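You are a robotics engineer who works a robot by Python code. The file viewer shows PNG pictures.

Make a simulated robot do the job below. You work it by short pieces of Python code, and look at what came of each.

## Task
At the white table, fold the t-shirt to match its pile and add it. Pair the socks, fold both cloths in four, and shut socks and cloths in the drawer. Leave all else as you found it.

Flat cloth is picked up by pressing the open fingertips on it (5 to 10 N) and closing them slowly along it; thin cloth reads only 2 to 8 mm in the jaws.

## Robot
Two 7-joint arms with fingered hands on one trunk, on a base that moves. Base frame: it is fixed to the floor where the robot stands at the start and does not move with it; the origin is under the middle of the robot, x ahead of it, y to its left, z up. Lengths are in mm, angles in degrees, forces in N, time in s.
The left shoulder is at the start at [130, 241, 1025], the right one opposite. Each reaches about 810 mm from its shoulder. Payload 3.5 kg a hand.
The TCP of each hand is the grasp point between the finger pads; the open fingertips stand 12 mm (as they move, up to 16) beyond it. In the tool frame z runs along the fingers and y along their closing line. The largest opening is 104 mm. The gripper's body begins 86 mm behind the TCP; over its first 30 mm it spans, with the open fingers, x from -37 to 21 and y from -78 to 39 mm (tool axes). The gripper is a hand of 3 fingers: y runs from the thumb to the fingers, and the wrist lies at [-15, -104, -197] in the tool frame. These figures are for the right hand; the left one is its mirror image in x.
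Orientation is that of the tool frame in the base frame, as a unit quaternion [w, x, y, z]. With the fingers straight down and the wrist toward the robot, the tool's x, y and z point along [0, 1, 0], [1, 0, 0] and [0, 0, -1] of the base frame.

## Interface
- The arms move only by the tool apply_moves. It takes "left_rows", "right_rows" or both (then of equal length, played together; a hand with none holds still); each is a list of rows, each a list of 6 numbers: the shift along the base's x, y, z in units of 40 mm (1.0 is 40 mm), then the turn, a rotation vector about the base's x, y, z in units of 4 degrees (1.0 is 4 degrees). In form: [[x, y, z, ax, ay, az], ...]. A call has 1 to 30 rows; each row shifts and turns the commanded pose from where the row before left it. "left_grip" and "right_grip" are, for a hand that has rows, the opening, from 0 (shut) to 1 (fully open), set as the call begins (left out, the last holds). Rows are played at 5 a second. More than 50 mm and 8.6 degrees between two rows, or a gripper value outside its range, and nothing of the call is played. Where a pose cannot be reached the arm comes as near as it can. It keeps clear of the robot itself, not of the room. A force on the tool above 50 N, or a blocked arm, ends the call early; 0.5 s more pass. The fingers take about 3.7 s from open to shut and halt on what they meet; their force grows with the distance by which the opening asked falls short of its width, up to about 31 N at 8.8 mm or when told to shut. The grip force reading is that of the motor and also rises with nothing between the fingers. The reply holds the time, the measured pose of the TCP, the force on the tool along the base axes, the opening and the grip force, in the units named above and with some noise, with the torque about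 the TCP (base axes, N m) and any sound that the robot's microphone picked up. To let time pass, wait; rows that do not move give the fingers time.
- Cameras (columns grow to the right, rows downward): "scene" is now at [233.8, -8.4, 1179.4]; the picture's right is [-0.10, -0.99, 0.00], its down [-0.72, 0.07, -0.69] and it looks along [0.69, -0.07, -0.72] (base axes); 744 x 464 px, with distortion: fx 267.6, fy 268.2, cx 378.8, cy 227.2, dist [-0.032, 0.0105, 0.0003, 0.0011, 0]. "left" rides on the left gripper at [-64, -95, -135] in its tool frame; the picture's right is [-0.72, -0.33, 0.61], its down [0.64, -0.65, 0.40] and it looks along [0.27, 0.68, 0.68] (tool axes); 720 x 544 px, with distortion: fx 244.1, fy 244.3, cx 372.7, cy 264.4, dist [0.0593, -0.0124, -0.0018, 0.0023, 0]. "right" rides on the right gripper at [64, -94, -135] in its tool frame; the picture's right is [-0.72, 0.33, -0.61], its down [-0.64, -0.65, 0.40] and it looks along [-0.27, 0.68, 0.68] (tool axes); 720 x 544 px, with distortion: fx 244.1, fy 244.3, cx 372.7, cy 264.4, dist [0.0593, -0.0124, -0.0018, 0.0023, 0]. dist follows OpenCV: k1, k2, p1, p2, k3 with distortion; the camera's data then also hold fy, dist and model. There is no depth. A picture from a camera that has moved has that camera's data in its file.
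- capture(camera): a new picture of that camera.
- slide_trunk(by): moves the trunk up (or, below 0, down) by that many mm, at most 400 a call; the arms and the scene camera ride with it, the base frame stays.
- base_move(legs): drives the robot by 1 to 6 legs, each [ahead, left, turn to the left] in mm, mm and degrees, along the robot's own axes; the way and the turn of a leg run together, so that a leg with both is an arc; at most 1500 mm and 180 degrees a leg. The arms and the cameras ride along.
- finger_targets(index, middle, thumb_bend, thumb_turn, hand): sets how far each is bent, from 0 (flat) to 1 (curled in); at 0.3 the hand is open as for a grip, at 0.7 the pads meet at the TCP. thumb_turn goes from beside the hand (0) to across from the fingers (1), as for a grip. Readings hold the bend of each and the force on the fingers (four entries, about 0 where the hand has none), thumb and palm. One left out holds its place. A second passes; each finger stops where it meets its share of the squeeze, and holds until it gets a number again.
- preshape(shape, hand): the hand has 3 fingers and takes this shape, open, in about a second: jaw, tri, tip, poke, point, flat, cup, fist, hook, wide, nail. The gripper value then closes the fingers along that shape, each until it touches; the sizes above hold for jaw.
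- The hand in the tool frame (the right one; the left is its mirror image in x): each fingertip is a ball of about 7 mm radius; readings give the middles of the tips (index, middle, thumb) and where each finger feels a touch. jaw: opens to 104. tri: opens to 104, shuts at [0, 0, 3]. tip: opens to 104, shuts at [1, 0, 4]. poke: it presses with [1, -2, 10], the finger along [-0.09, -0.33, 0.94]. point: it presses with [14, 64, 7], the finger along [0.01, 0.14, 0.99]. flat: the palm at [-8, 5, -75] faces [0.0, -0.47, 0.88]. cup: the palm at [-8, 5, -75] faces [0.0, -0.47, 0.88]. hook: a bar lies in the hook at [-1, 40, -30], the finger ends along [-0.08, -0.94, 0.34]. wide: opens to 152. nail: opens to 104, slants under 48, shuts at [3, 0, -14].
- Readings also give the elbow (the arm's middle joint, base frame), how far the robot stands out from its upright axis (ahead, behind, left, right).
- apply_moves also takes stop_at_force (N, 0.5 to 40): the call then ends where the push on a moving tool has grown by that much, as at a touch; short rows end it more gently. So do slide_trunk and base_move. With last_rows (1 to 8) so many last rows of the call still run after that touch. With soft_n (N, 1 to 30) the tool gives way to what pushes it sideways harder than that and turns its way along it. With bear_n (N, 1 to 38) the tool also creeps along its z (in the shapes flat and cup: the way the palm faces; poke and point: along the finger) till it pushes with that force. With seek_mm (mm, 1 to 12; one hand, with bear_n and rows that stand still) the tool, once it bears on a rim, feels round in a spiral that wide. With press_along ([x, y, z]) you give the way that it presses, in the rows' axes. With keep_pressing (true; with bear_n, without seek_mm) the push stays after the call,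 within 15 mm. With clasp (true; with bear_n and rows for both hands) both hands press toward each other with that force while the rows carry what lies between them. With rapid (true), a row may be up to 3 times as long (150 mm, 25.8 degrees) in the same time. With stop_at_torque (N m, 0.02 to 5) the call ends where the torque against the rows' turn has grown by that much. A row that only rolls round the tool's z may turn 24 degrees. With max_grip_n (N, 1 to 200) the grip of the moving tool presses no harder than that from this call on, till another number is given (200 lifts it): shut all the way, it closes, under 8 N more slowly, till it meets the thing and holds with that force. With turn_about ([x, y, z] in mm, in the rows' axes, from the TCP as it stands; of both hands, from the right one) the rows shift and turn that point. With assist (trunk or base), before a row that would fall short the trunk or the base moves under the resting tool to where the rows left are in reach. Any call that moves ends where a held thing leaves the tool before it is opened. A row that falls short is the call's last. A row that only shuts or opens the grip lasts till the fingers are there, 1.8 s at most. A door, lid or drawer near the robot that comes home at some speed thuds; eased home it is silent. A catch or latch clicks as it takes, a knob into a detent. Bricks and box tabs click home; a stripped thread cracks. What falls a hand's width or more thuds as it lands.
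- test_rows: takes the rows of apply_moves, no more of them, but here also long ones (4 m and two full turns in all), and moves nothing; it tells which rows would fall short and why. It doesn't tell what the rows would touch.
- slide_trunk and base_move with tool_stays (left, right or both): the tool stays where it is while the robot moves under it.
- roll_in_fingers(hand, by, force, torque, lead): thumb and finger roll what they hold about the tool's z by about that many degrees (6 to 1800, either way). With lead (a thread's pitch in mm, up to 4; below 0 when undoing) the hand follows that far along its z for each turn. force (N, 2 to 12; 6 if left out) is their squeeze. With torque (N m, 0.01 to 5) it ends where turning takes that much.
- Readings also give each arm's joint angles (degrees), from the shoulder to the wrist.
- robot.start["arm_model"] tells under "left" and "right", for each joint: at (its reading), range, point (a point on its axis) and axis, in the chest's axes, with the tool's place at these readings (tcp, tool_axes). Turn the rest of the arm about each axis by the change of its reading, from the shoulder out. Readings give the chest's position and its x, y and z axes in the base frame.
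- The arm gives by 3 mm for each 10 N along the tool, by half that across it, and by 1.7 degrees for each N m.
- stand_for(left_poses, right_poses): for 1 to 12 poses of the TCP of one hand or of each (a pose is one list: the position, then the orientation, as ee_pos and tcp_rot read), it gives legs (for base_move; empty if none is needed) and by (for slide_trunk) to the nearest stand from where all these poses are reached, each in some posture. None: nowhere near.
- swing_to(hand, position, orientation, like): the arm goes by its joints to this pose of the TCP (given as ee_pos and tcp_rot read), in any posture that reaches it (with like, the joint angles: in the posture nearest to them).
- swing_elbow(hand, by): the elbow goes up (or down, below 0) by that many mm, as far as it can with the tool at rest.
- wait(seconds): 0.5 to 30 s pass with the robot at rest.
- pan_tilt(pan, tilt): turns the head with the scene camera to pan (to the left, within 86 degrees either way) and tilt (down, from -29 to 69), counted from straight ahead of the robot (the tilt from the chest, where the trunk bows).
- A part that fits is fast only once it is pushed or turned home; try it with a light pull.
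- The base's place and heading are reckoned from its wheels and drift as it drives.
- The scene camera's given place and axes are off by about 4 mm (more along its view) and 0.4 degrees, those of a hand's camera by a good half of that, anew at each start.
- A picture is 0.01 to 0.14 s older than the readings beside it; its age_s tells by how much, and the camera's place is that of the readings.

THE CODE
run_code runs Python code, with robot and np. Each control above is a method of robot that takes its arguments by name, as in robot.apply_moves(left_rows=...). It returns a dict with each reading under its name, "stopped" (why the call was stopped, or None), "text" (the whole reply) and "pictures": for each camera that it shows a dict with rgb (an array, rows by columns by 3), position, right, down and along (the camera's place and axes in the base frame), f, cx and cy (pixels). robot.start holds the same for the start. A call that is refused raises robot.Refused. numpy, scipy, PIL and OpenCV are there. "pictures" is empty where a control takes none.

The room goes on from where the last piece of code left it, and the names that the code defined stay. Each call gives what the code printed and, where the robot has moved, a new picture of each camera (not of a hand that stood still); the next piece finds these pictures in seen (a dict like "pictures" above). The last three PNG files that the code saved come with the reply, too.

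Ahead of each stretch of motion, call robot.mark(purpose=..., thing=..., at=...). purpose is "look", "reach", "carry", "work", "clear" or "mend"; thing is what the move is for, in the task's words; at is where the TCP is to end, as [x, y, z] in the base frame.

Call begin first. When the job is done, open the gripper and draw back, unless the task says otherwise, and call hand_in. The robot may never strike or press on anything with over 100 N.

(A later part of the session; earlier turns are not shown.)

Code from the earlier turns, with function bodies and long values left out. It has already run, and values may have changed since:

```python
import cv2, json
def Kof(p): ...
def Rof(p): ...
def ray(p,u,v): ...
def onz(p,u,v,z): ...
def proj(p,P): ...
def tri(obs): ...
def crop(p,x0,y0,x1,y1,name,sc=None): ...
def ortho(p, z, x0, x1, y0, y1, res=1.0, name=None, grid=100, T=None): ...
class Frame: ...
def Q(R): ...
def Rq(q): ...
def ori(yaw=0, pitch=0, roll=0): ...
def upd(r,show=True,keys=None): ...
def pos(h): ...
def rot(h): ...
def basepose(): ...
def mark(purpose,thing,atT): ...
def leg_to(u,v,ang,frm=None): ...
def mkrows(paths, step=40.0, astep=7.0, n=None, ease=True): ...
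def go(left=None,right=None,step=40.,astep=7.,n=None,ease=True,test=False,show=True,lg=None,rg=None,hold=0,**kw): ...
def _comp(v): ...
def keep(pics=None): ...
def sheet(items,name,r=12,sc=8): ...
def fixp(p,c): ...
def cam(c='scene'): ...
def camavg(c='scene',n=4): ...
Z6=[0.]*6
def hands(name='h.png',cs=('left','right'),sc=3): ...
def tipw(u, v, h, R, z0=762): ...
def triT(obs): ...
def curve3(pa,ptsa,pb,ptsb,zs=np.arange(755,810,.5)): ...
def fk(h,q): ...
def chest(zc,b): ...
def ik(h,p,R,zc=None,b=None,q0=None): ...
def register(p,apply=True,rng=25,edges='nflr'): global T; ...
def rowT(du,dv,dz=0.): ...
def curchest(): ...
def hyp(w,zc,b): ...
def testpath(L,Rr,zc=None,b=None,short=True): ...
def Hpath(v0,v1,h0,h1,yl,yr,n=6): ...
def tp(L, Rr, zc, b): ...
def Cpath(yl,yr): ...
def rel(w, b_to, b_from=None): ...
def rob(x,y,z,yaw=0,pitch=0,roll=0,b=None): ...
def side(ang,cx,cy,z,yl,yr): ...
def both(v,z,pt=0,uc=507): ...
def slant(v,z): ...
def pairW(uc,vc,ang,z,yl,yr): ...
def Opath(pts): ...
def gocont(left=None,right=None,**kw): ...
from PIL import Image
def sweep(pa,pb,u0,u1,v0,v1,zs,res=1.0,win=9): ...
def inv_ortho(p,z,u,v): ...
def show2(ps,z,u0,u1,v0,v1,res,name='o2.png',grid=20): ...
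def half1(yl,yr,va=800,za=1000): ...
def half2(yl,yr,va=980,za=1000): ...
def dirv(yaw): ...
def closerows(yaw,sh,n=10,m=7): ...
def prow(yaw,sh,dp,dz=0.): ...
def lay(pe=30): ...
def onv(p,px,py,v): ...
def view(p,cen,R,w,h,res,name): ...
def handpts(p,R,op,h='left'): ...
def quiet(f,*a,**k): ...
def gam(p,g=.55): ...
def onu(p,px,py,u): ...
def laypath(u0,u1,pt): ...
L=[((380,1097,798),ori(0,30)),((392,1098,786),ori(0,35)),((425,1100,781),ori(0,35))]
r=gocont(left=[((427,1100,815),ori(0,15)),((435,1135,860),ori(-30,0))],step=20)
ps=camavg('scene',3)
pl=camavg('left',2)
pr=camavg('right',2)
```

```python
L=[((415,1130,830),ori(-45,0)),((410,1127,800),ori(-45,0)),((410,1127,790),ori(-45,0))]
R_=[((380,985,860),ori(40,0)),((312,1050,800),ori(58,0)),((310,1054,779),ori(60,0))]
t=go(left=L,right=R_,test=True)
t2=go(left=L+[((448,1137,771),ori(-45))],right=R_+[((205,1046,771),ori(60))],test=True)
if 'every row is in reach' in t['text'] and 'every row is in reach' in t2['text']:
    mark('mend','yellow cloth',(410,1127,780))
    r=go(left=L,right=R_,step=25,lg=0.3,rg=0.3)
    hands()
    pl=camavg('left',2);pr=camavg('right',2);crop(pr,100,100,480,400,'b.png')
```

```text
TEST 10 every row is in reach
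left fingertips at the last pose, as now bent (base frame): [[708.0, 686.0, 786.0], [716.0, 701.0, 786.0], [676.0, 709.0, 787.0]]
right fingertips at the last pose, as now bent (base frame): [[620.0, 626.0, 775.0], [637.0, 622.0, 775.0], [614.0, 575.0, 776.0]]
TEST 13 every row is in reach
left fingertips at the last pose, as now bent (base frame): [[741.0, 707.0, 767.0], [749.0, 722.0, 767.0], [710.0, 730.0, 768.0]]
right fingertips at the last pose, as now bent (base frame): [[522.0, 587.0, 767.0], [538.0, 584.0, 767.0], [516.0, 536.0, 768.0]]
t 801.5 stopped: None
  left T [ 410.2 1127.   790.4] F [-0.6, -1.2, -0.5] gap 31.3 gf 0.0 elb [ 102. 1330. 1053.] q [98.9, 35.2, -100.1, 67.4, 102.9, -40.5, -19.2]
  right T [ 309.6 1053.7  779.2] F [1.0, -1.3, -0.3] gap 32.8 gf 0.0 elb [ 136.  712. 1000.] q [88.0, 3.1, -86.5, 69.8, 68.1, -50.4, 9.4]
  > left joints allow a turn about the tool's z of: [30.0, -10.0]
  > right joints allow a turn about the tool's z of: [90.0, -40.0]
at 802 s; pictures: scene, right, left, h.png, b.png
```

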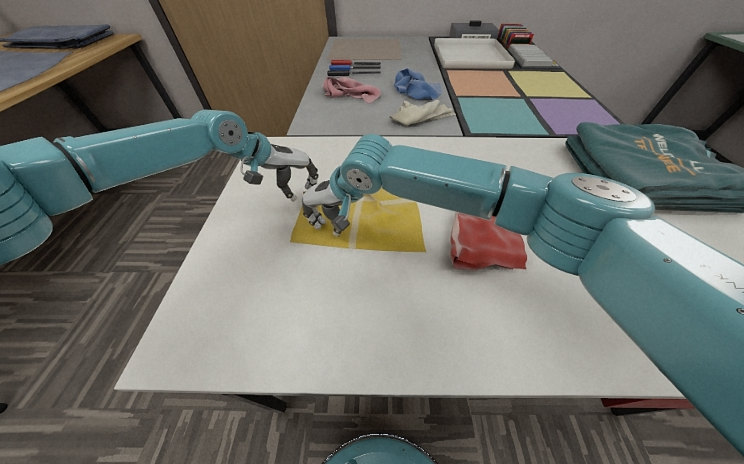

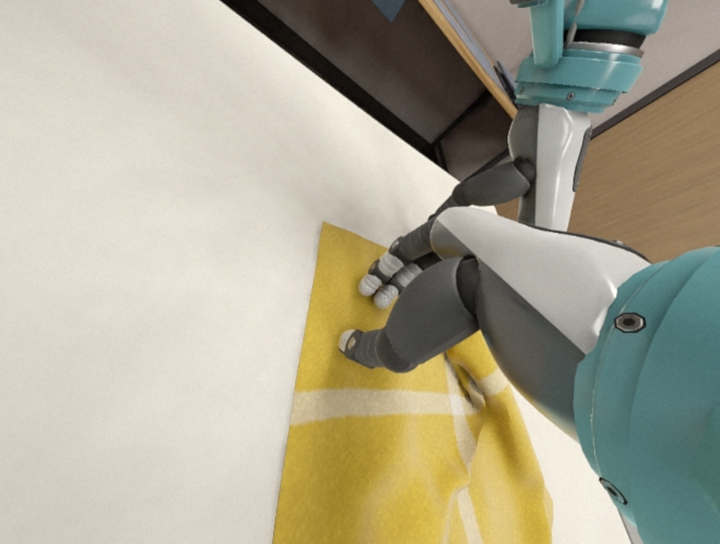

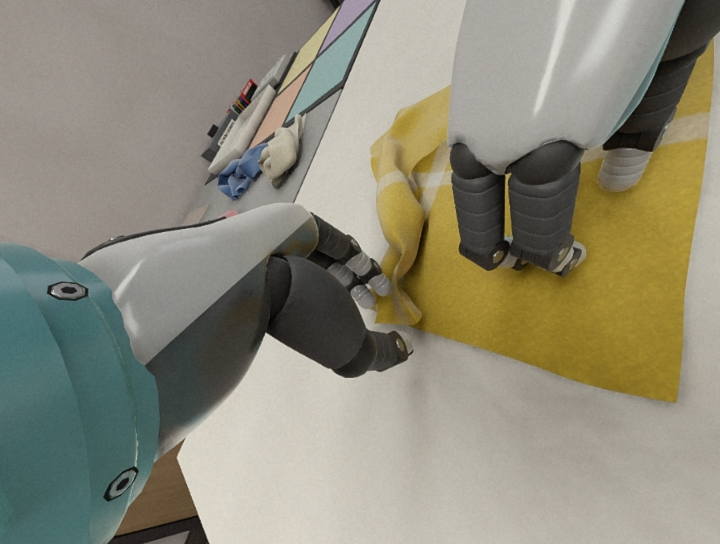

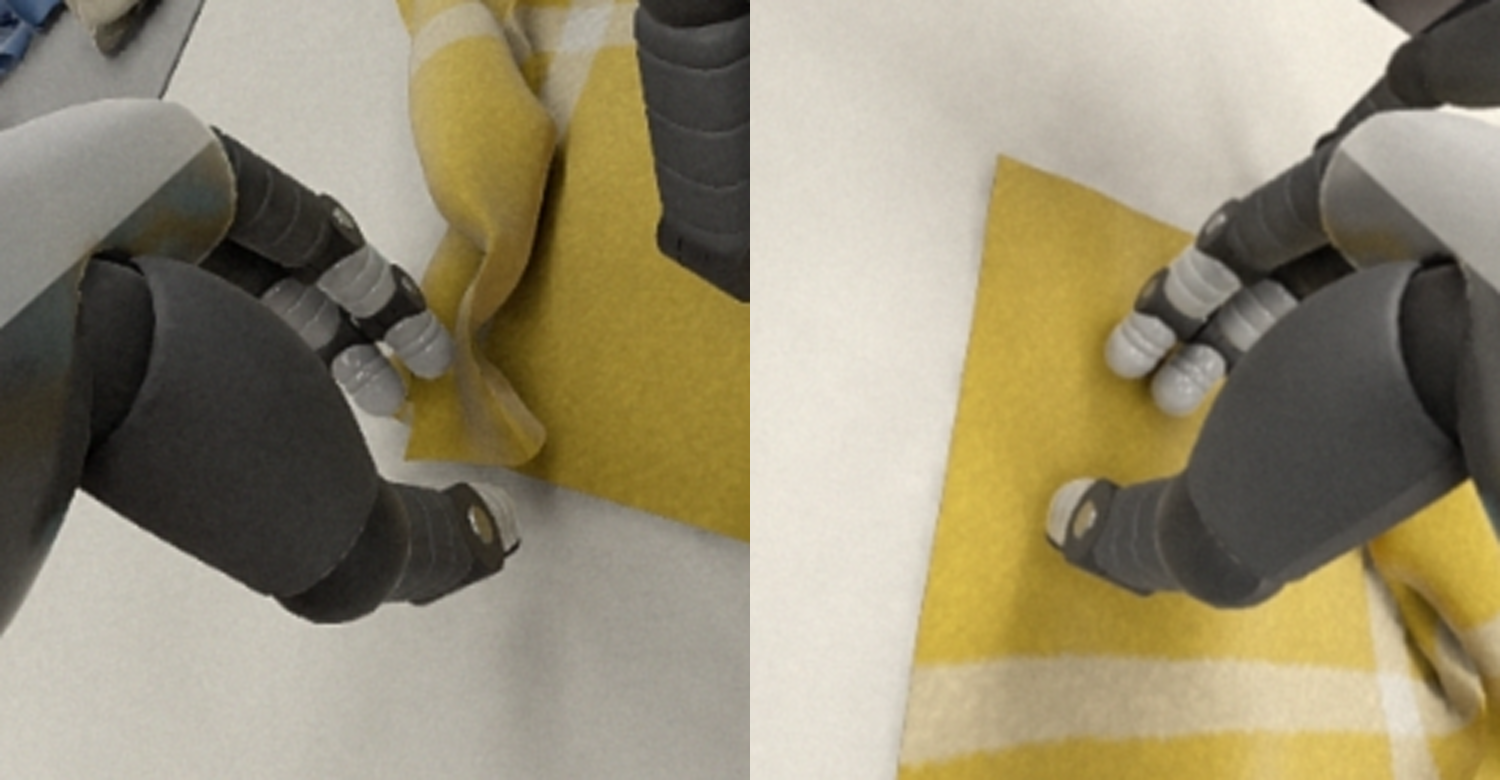

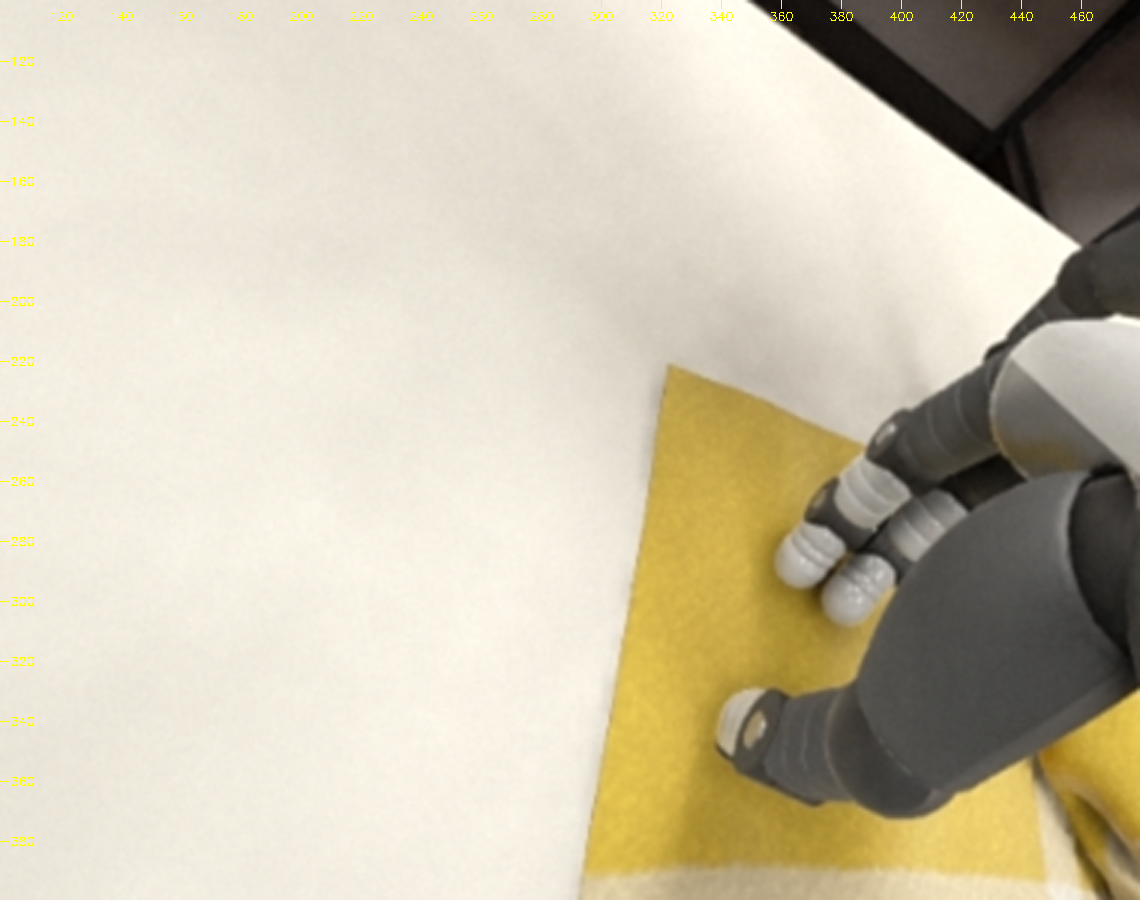

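```python
t=go(left=[((411,1127,778),ori(-45)),((468,1137,771),ori(-45))],test=True)
r=robot.apply_moves(right_rows=[Z6]*4,bear_n=8,keep_pressing=True);upd(r,True)
go(left=[((411,1127,781),ori(-45))],show=False)
r=robot.apply_moves(left_rows=[Z6]*5,bear_n=2.5);upd(r,True)
hands('h0.png')
```

```text
TEST 3 every row is in reach
left fingertips at the last pose, as now bent (base frame): [[763.0, 711.0, 767.0], [772.0, 726.0, 767.0], [726.0, 737.0, 768.0]]
t 802.9 stopped: None
  left T [ 409.5 1127.   790.6] F [-0.6, -0.7, -0.7] gap 31.3 gf 0.1 elb [ 102. 1330. 1053.] q [98.9, 35.2, -100.1, 67.3, 102.9, -40.5, -19.3]
  right T [ 310.2 1054.9  772. ] F [0.8, -2.7, 10.5] gap 32.4 gf 8.5 elb [135. 714. 995.] q [87.1, 2.5, -86.6, 68.6, 67.8, -49.6, 8.8]
  > left_mean force: [-0.34, -0.85, -0.53]
  > right_mean force: [1.12, -2.04, 4.61]
  > right_still pressing with: 8
  > right joints allow a turn about the tool's z of: [90.0, -40.0]
t 805.7 stopped: None
  left T [ 412.1 1126.8  774.5] F [-1.2, -0.7, -0.1] gap 31.3 gf 0.0 elb [ 103. 1325. 1042.] q [96.5, 34.0, -99.1, 64.7, 103.5, -39.9, -22.1]
  right T [ 310.5 1055.4  771.7] F [1.8, -0.5, 8.1] gap 24.1 gf 0.7 elb [134. 714. 994.] q [87.0, 2.6, -86.4, 68.4, 68.1, -49.4, 8.3]
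  > left_mean force: [-0.75, -0.56, -0.43]
  > right_mean force: [1.86, -0.29, 7.69]
  > right_still pressing with: 8
  > left joints allow a turn about the tool's z of: [30.0, -10.0]
at 806 s; pictures: scene, right, left, h0.png
```

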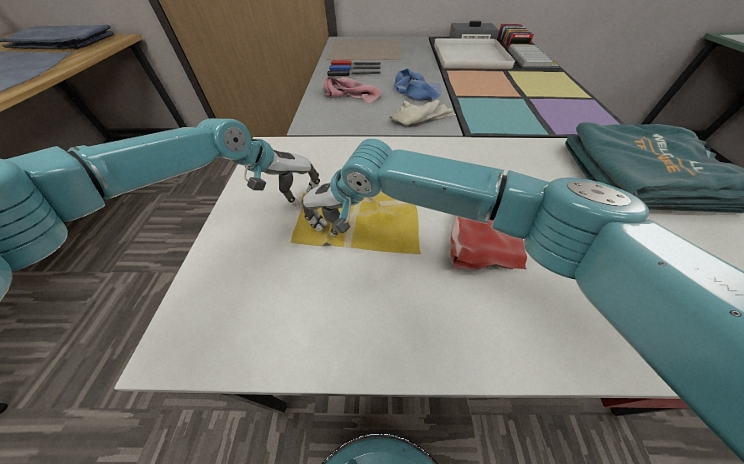

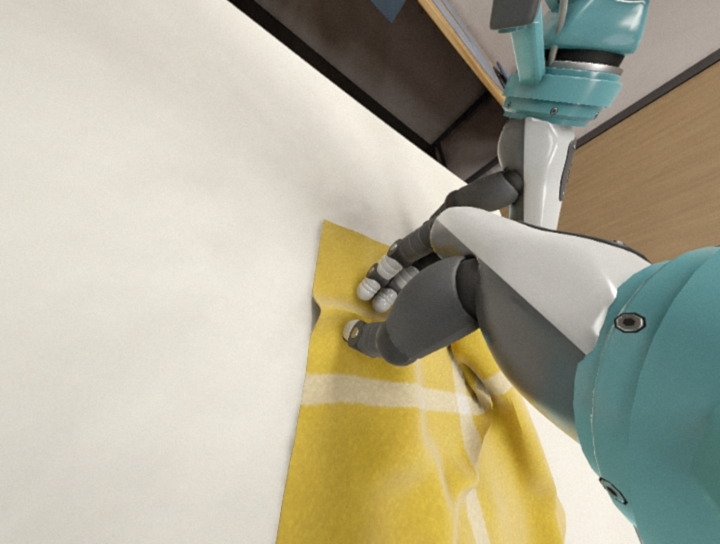

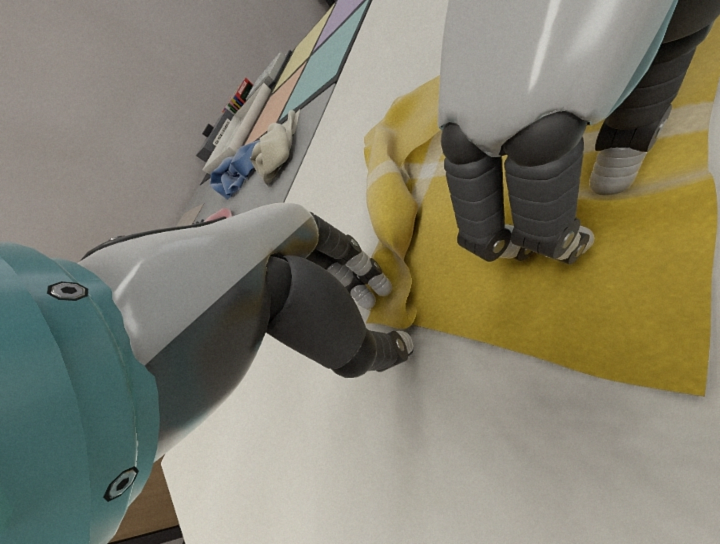

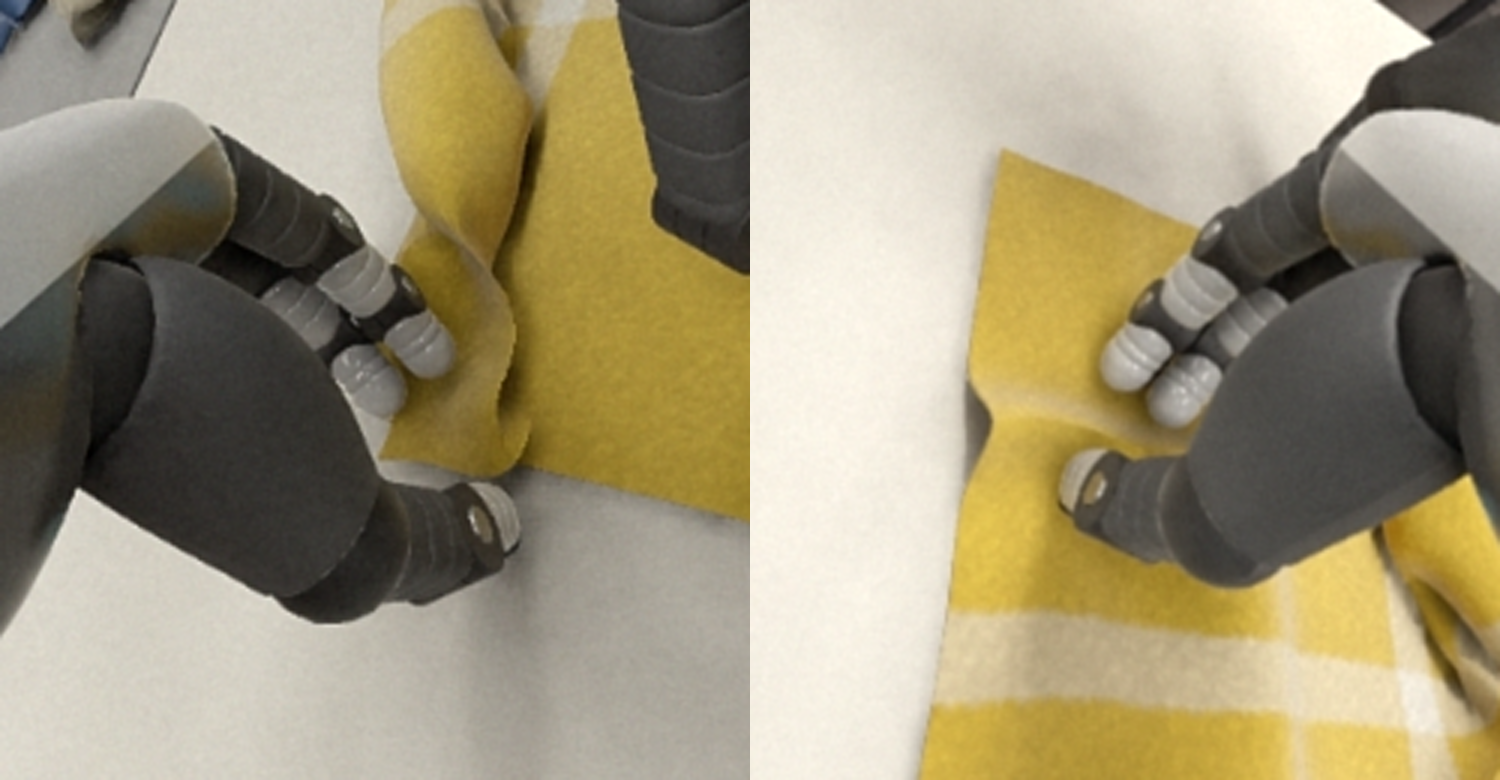

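```python
mark('mend','yellow cloth',(467,1135,772))
r=robot.apply_moves(left_rows=[Z6]*3+[rowT(55/8,8/8)]*8,bear_n=3);upd(r,True)
hands('h0.png')
```

```text
t 808.5 stopped: None
  left T [ 466.8 1134.1  772.9] F [-1.1, -1.5, 2.0] gap 31.7 gf 0.0 elb [ 131. 1246. 1022.] q [92.4, 18.0, -88.5, 29.6, 112.5, -50.1, -45.6]
  right T [ 310.5 1055.5  771.8] F [1.7, -1.2, 8.6] gap 24.1 gf 0.5 elb [135. 714. 994.] q [87.0, 2.5, -86.4, 68.2, 68.2, -49.4, 8.2]
  > right_still pressing with: 8
  > left joints allow a turn about the tool's z of: [0.0, -10.0]
at 808 s; pictures: scene, left, h0.png
```

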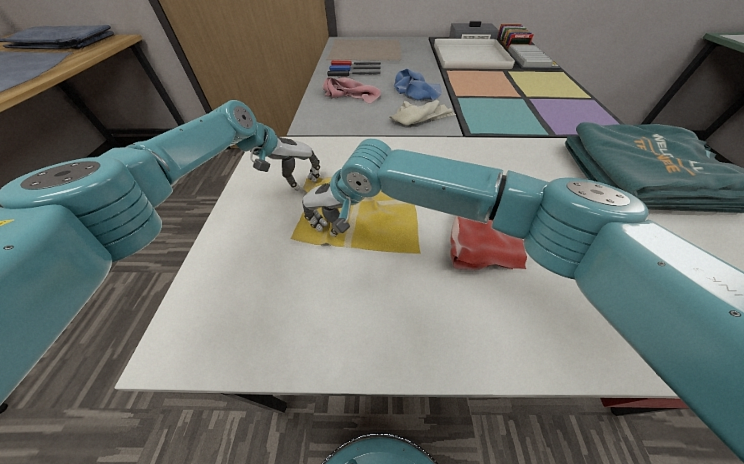

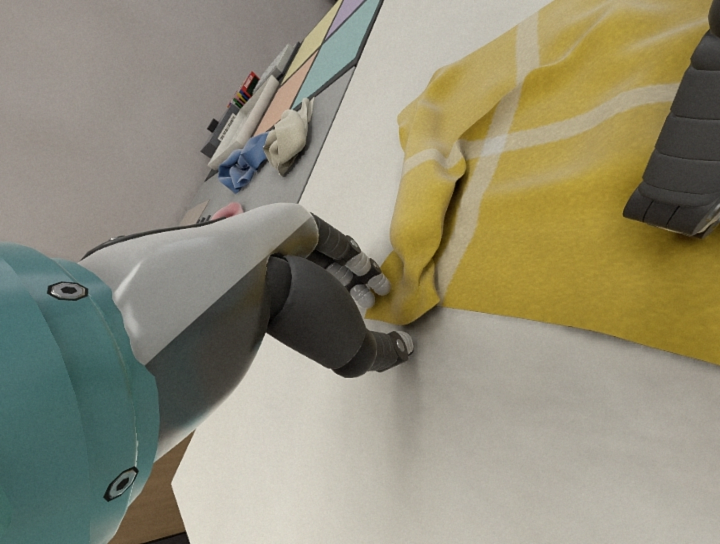

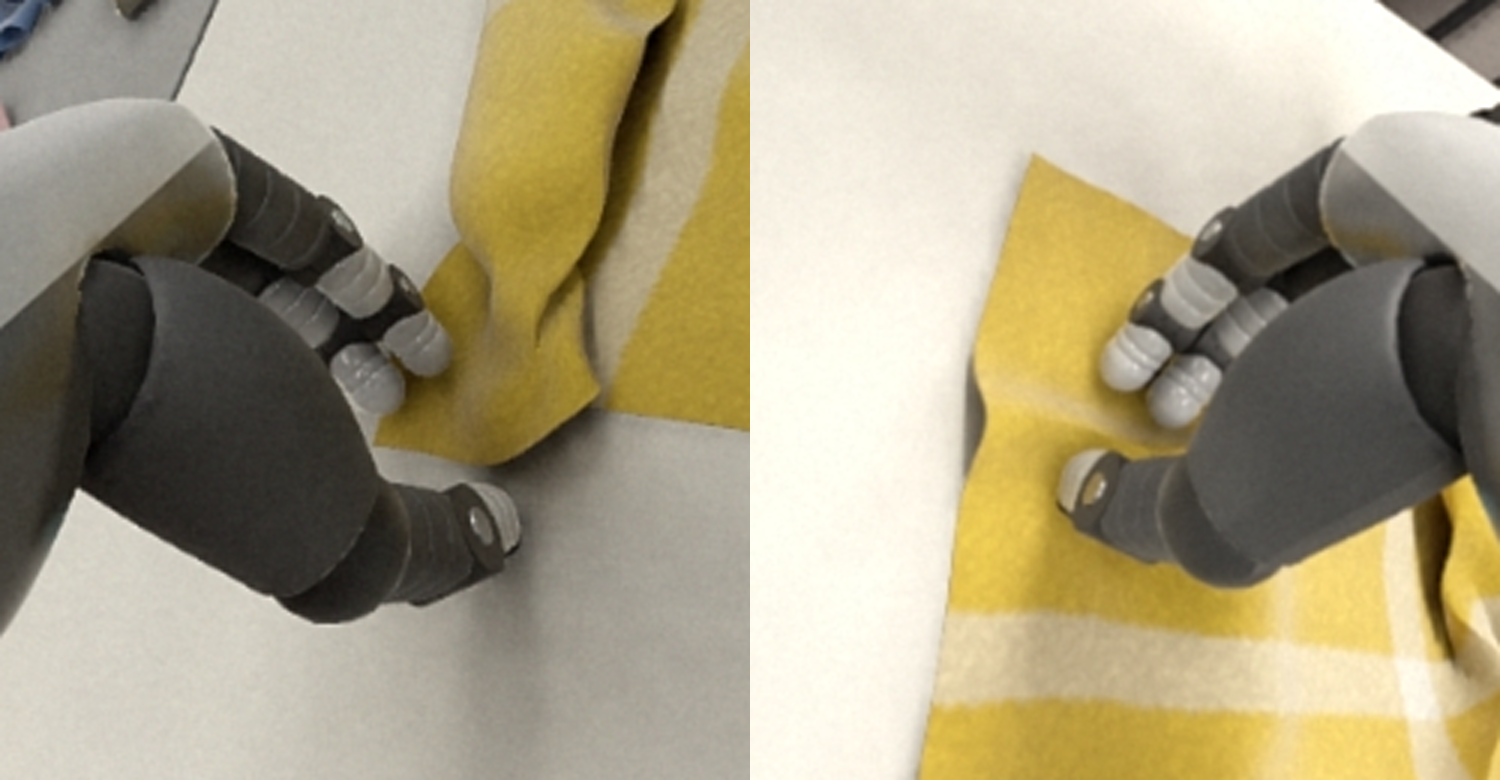

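```python
r=robot.apply_moves(left_rows=[Z6]*2,bear_n=6,keep_pressing=True);upd(r,False)
mark('mend','yellow cloth',(246,1048,772))
r=robot.apply_moves(right_rows=[rowT(-65/8,-8/8)]*8,bear_n=4);upd(r,True)
hands('h0.png')
```

```text
t 811.3 stopped: None
  left T [ 467.6 1134.2  772. ] F [0.2, -1.2, 5.0] gap 33.5 gf 0.2 elb [ 131. 1244. 1022.] q [92.3, 17.6, -88.4, 28.9, 112.4, -50.2, -45.8]
  right T [ 245.3 1046.   772. ] F [2.5, -1.5, 4.8] gap 23.4 gf 0.5 elb [131. 679. 985.] q [85.2, 9.2, -88.0, 88.9, 56.7, -54.2, 25.1]
  > left_still pressing with: 6
  > left_touch: [-, -, [-3.6, -25.5, 12.1]]
  > right joints allow a turn about the tool's z of: [100.0, -80.0]
at 811 s; pictures: scene, right, h0.png
```

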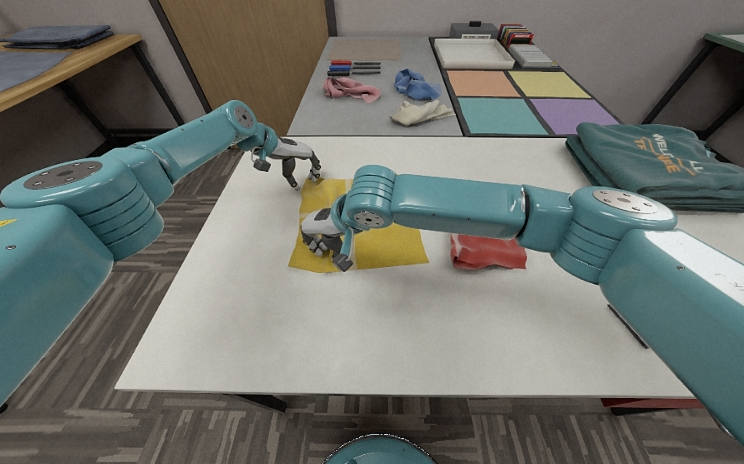

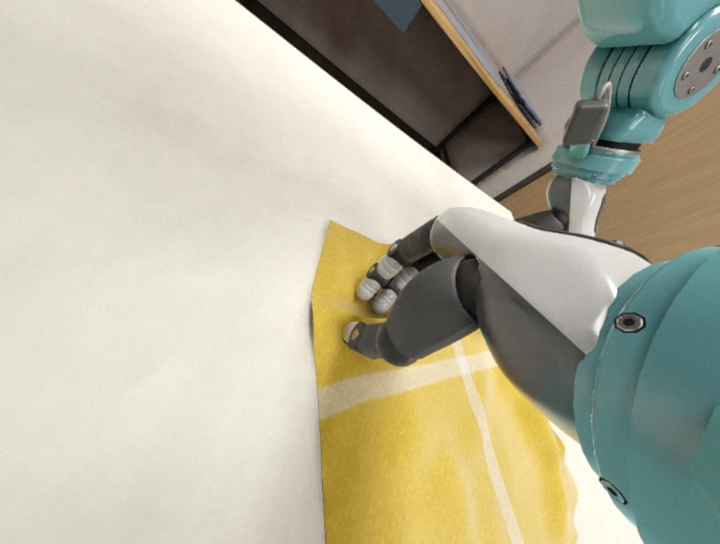

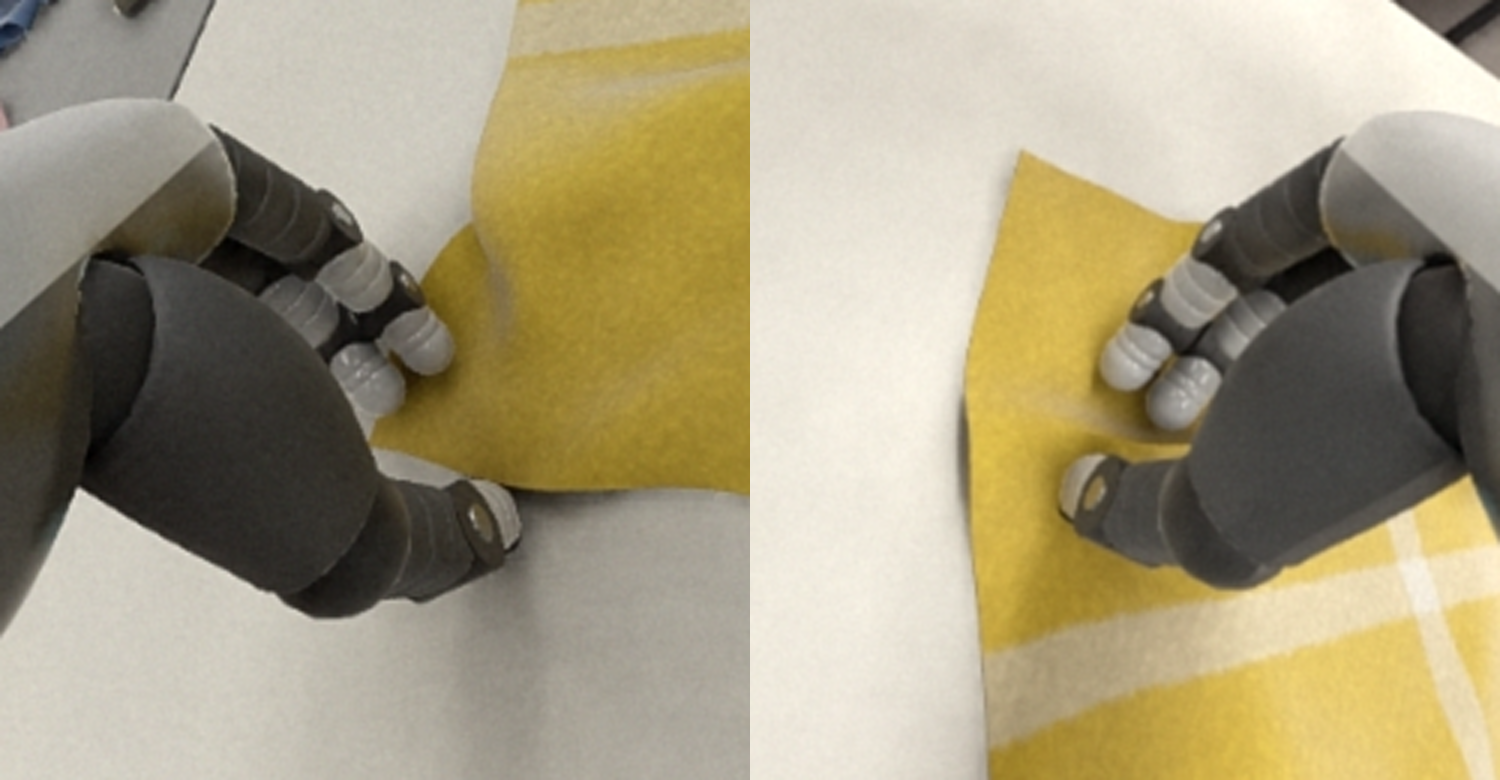

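```python
pl=camavg('left',2);ps=camavg('scene',3)
print(pos('left'),pos('right'),basepose())
show2([pl],764,300,580,800,1180,0.35,'a.png',grid=20)
Image.fromarray(cv2.resize(pl['rgb'][0:420,300:720],None,fx=2.5,fy=2.5,interpolation=cv2.INTER_CUBIC)).save('b.png')
```

```text
[ 467.62772337 1134.1937689   772.        ] [ 245.28772043 1046.02357501  772.        ] [-2.64848979e+02  9.34781507e+02  5.38316077e-01]
at 811 s; pictures: a.png, b.png
```

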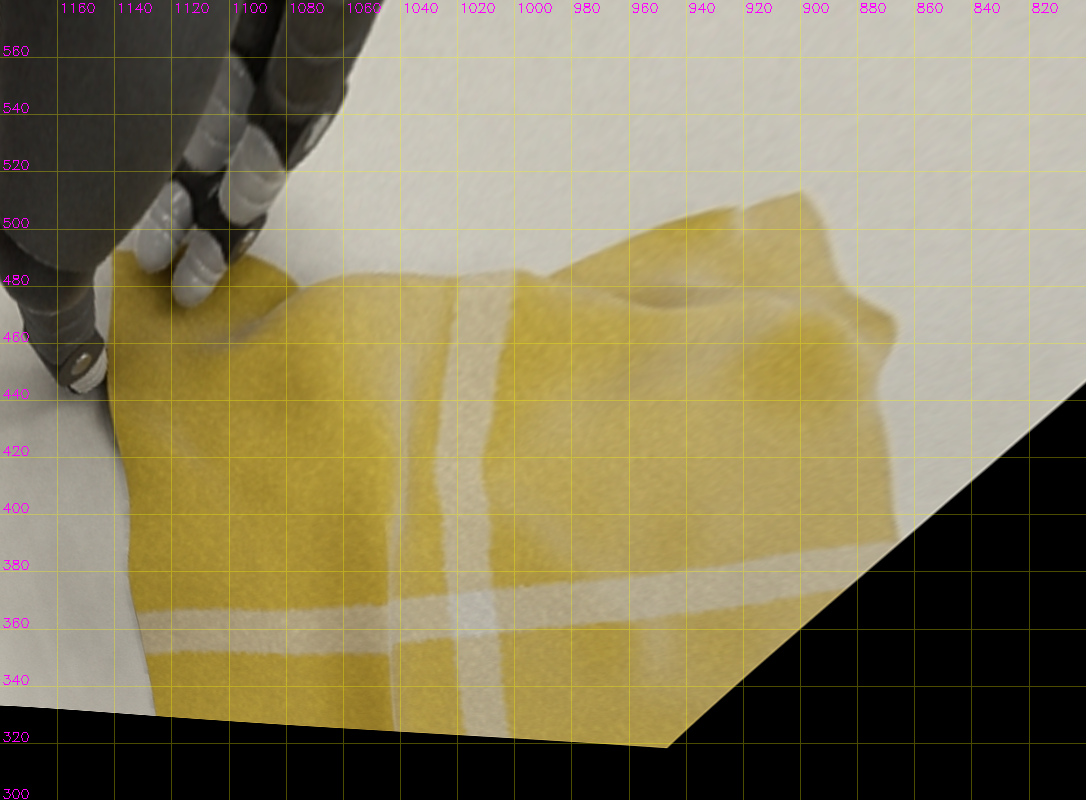

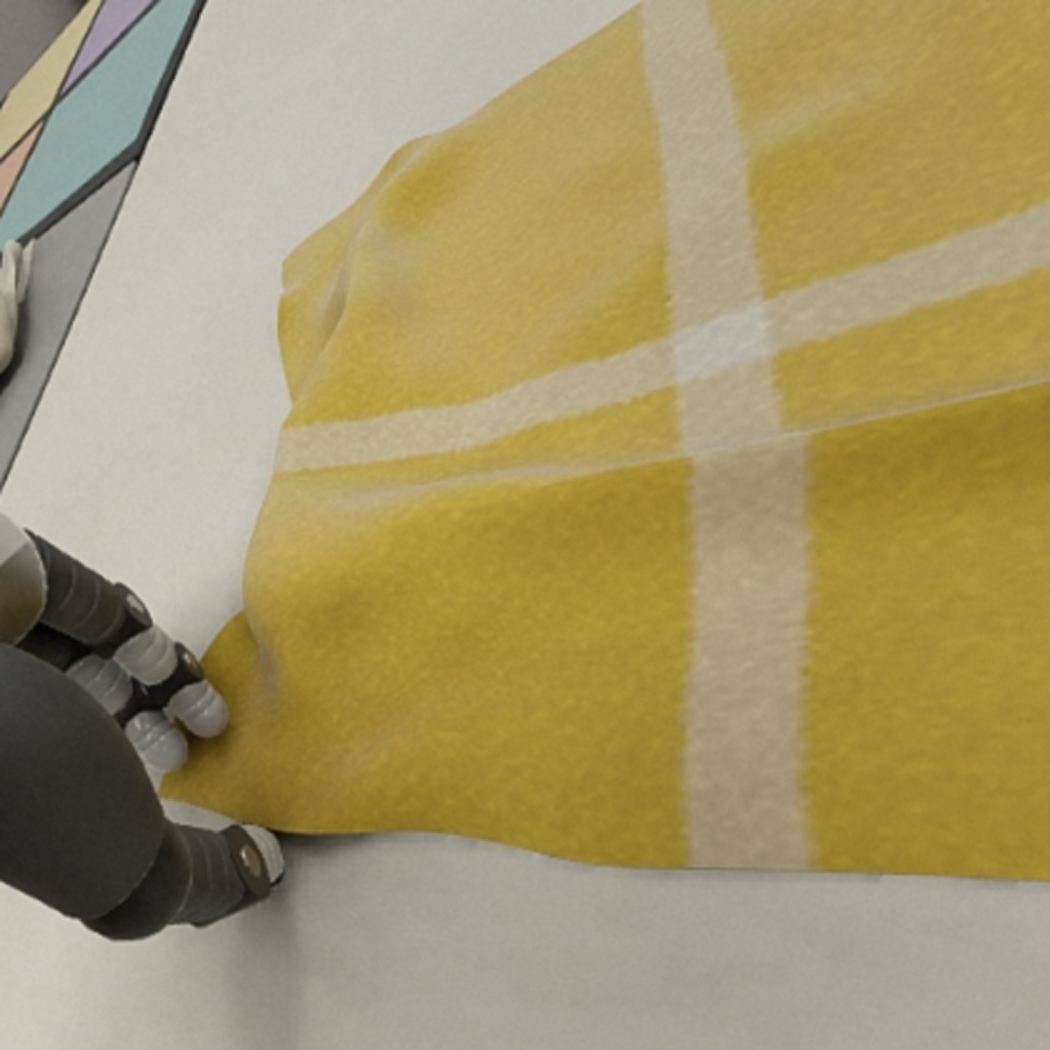

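```python
R_=[((238,1043,800),ori(58)),((380,960,830),ori(30)),((474,903,805),ori(10)),((475,902,779),ori(10))]
t=go(right=R_+[((484,858,771),ori(10))],test=True)
if 'every row is in reach' in t['text']:
    r=robot.apply_moves(right_rows=[rowT(-5,-1)]*2,bear_n=4);upd(r,False)
    mark('mend','yellow cloth',(475,902,779))
    r=go(right=R_,step=28,rg=0.3)
    hands('h0.png')
    pl=camavg('left',2);pr=camavg('right',2)
    show2([pl,pr],764,340,560,820,1180,0.45,'a.png',grid=20)
```

```text
TEST 12 every row is in reach
right fingertips at the last pose, as now bent (base frame): [[857.0, 479.0, 765.0], [865.0, 464.0, 764.0], [829.0, 457.0, 766.0]]
t 813.2 stopped: stopped in row 3 (right hand): the held thing left the tool; the commanded pose is now the measured one
  left T [ 468.1 1133.5  772. ] F [-1.5, -1.4, 6.5] gap 33.1 gf 0.1 elb [ 131. 1244. 1022.] q [92.2, 17.5, -88.1, 28.6, 112.7, -50.2, -46.3]
  right T [ 244.6 1038.   804.1] F [0.8, -1.1, -1.1] gap 32.4 gf 0.0 elb [135. 672. 997.] q [87.4, 10.7, -85.4, 94.0, 54.9, -60.2, 32.5]
  > left_still pressing with: 6
  > left_touch: [-, -, [-3.4, -27.4, 12.5]]
  > right joints allow a turn about the tool's z of: [110.0, -90.0]
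  > stopped in row 3 (right hand): the held thing left the tool; the commanded pose is now the measured one
at 813 s; pictures: scene, right, h0.png, a.png
```

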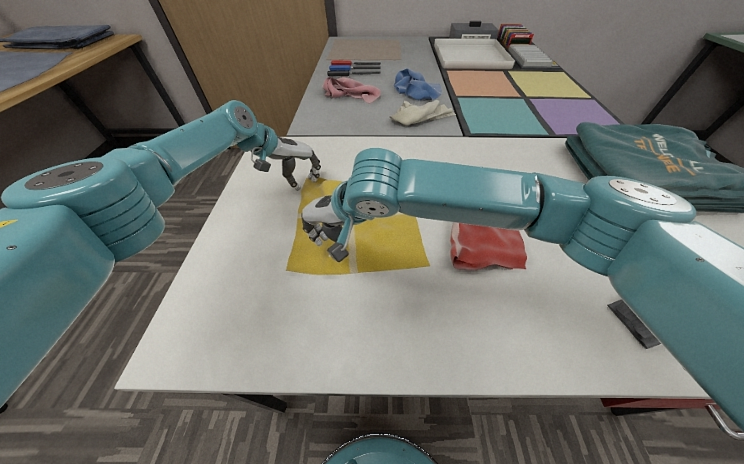

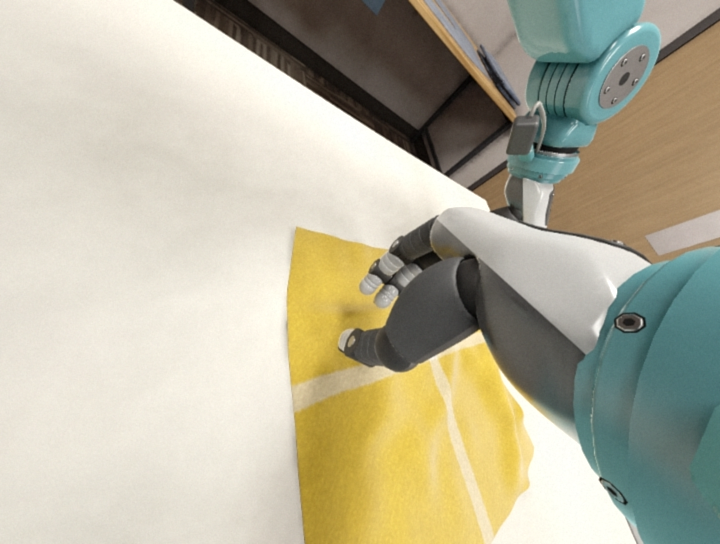

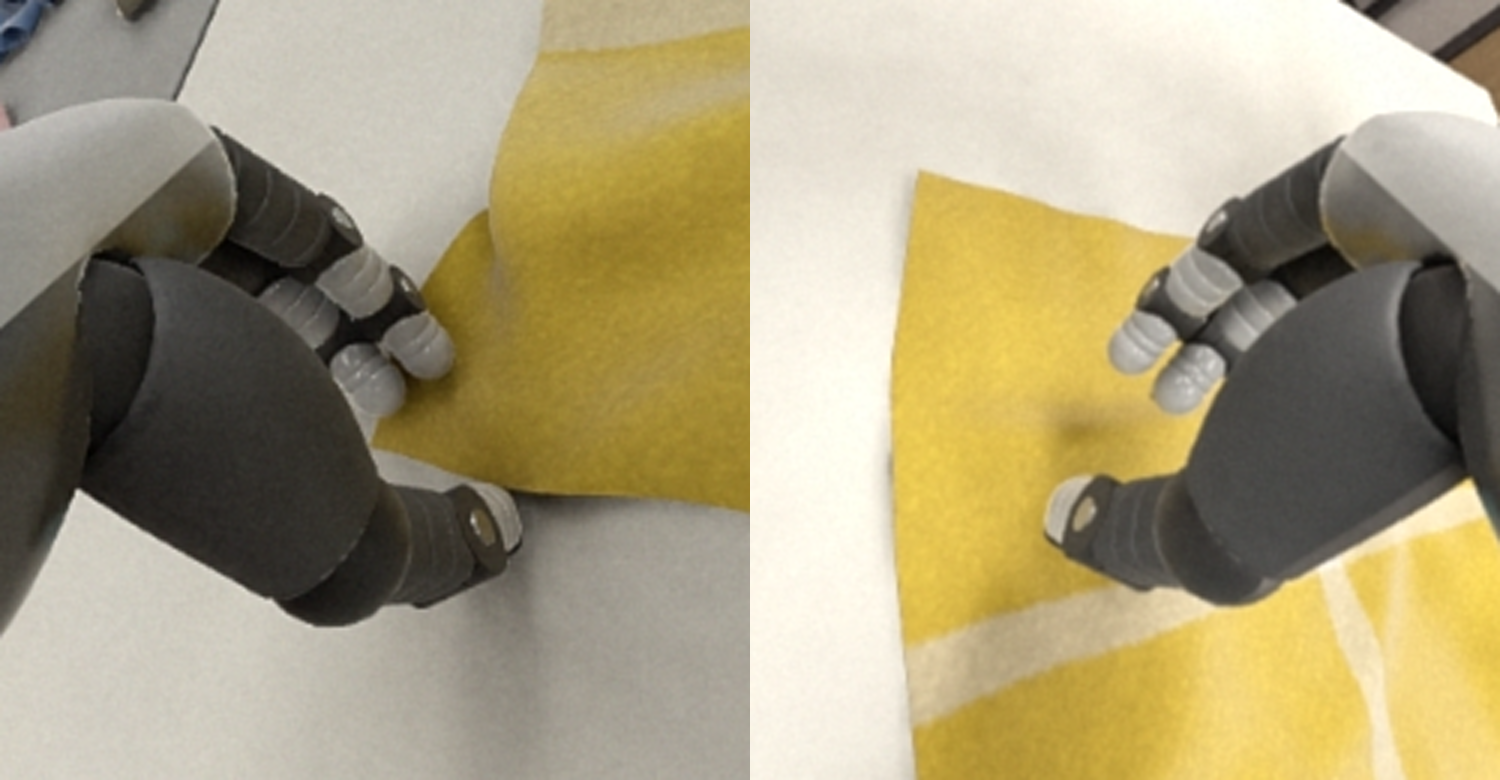

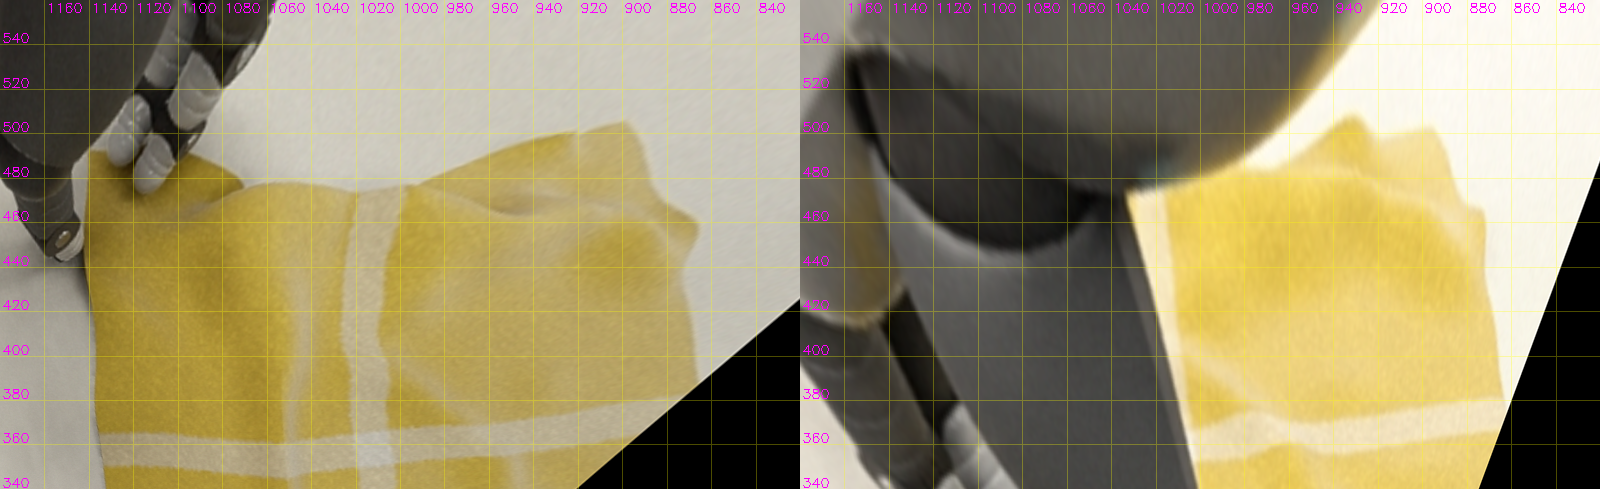

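```python
R_=[((370,965,830),ori(30)),((467,907,805),ori(10)),((468,906,780),ori(10))]
r=go(right=R_,step=28,rg=0.3)
hands('h0.png')
pl=camavg('left',2);pr=camavg('right',2)
show2([pl,pr],764,340,560,820,1180,0.45,'a.png',grid=20)
```

```text
t 816.3 stopped: None
  left T [ 468.3 1134.2  772.4] F [0.5, -1.0, 5.4] gap 32.0 gf 0.0 elb [ 131. 1245. 1022.] q [92.4, 17.8, -88.4, 29.3, 112.3, -50.0, -45.7]
  right T [467.8 905.8 780.1] F [-0.7, -0.1, 0.6] gap 32.8 gf 0.2 elb [ 138.  716. 1007.] q [88.9, 2.1, -78.8, 42.1, 51.2, -54.3, 36.7]
  > left_still pressing with: 6
  > left_touch: [-, -, [-4.5, -26.9, 11.6]]
  > right joints allow a turn about the tool's z of: [30.0, -30.0]
at 816 s; pictures: scene, right, h0.png, a.png
```

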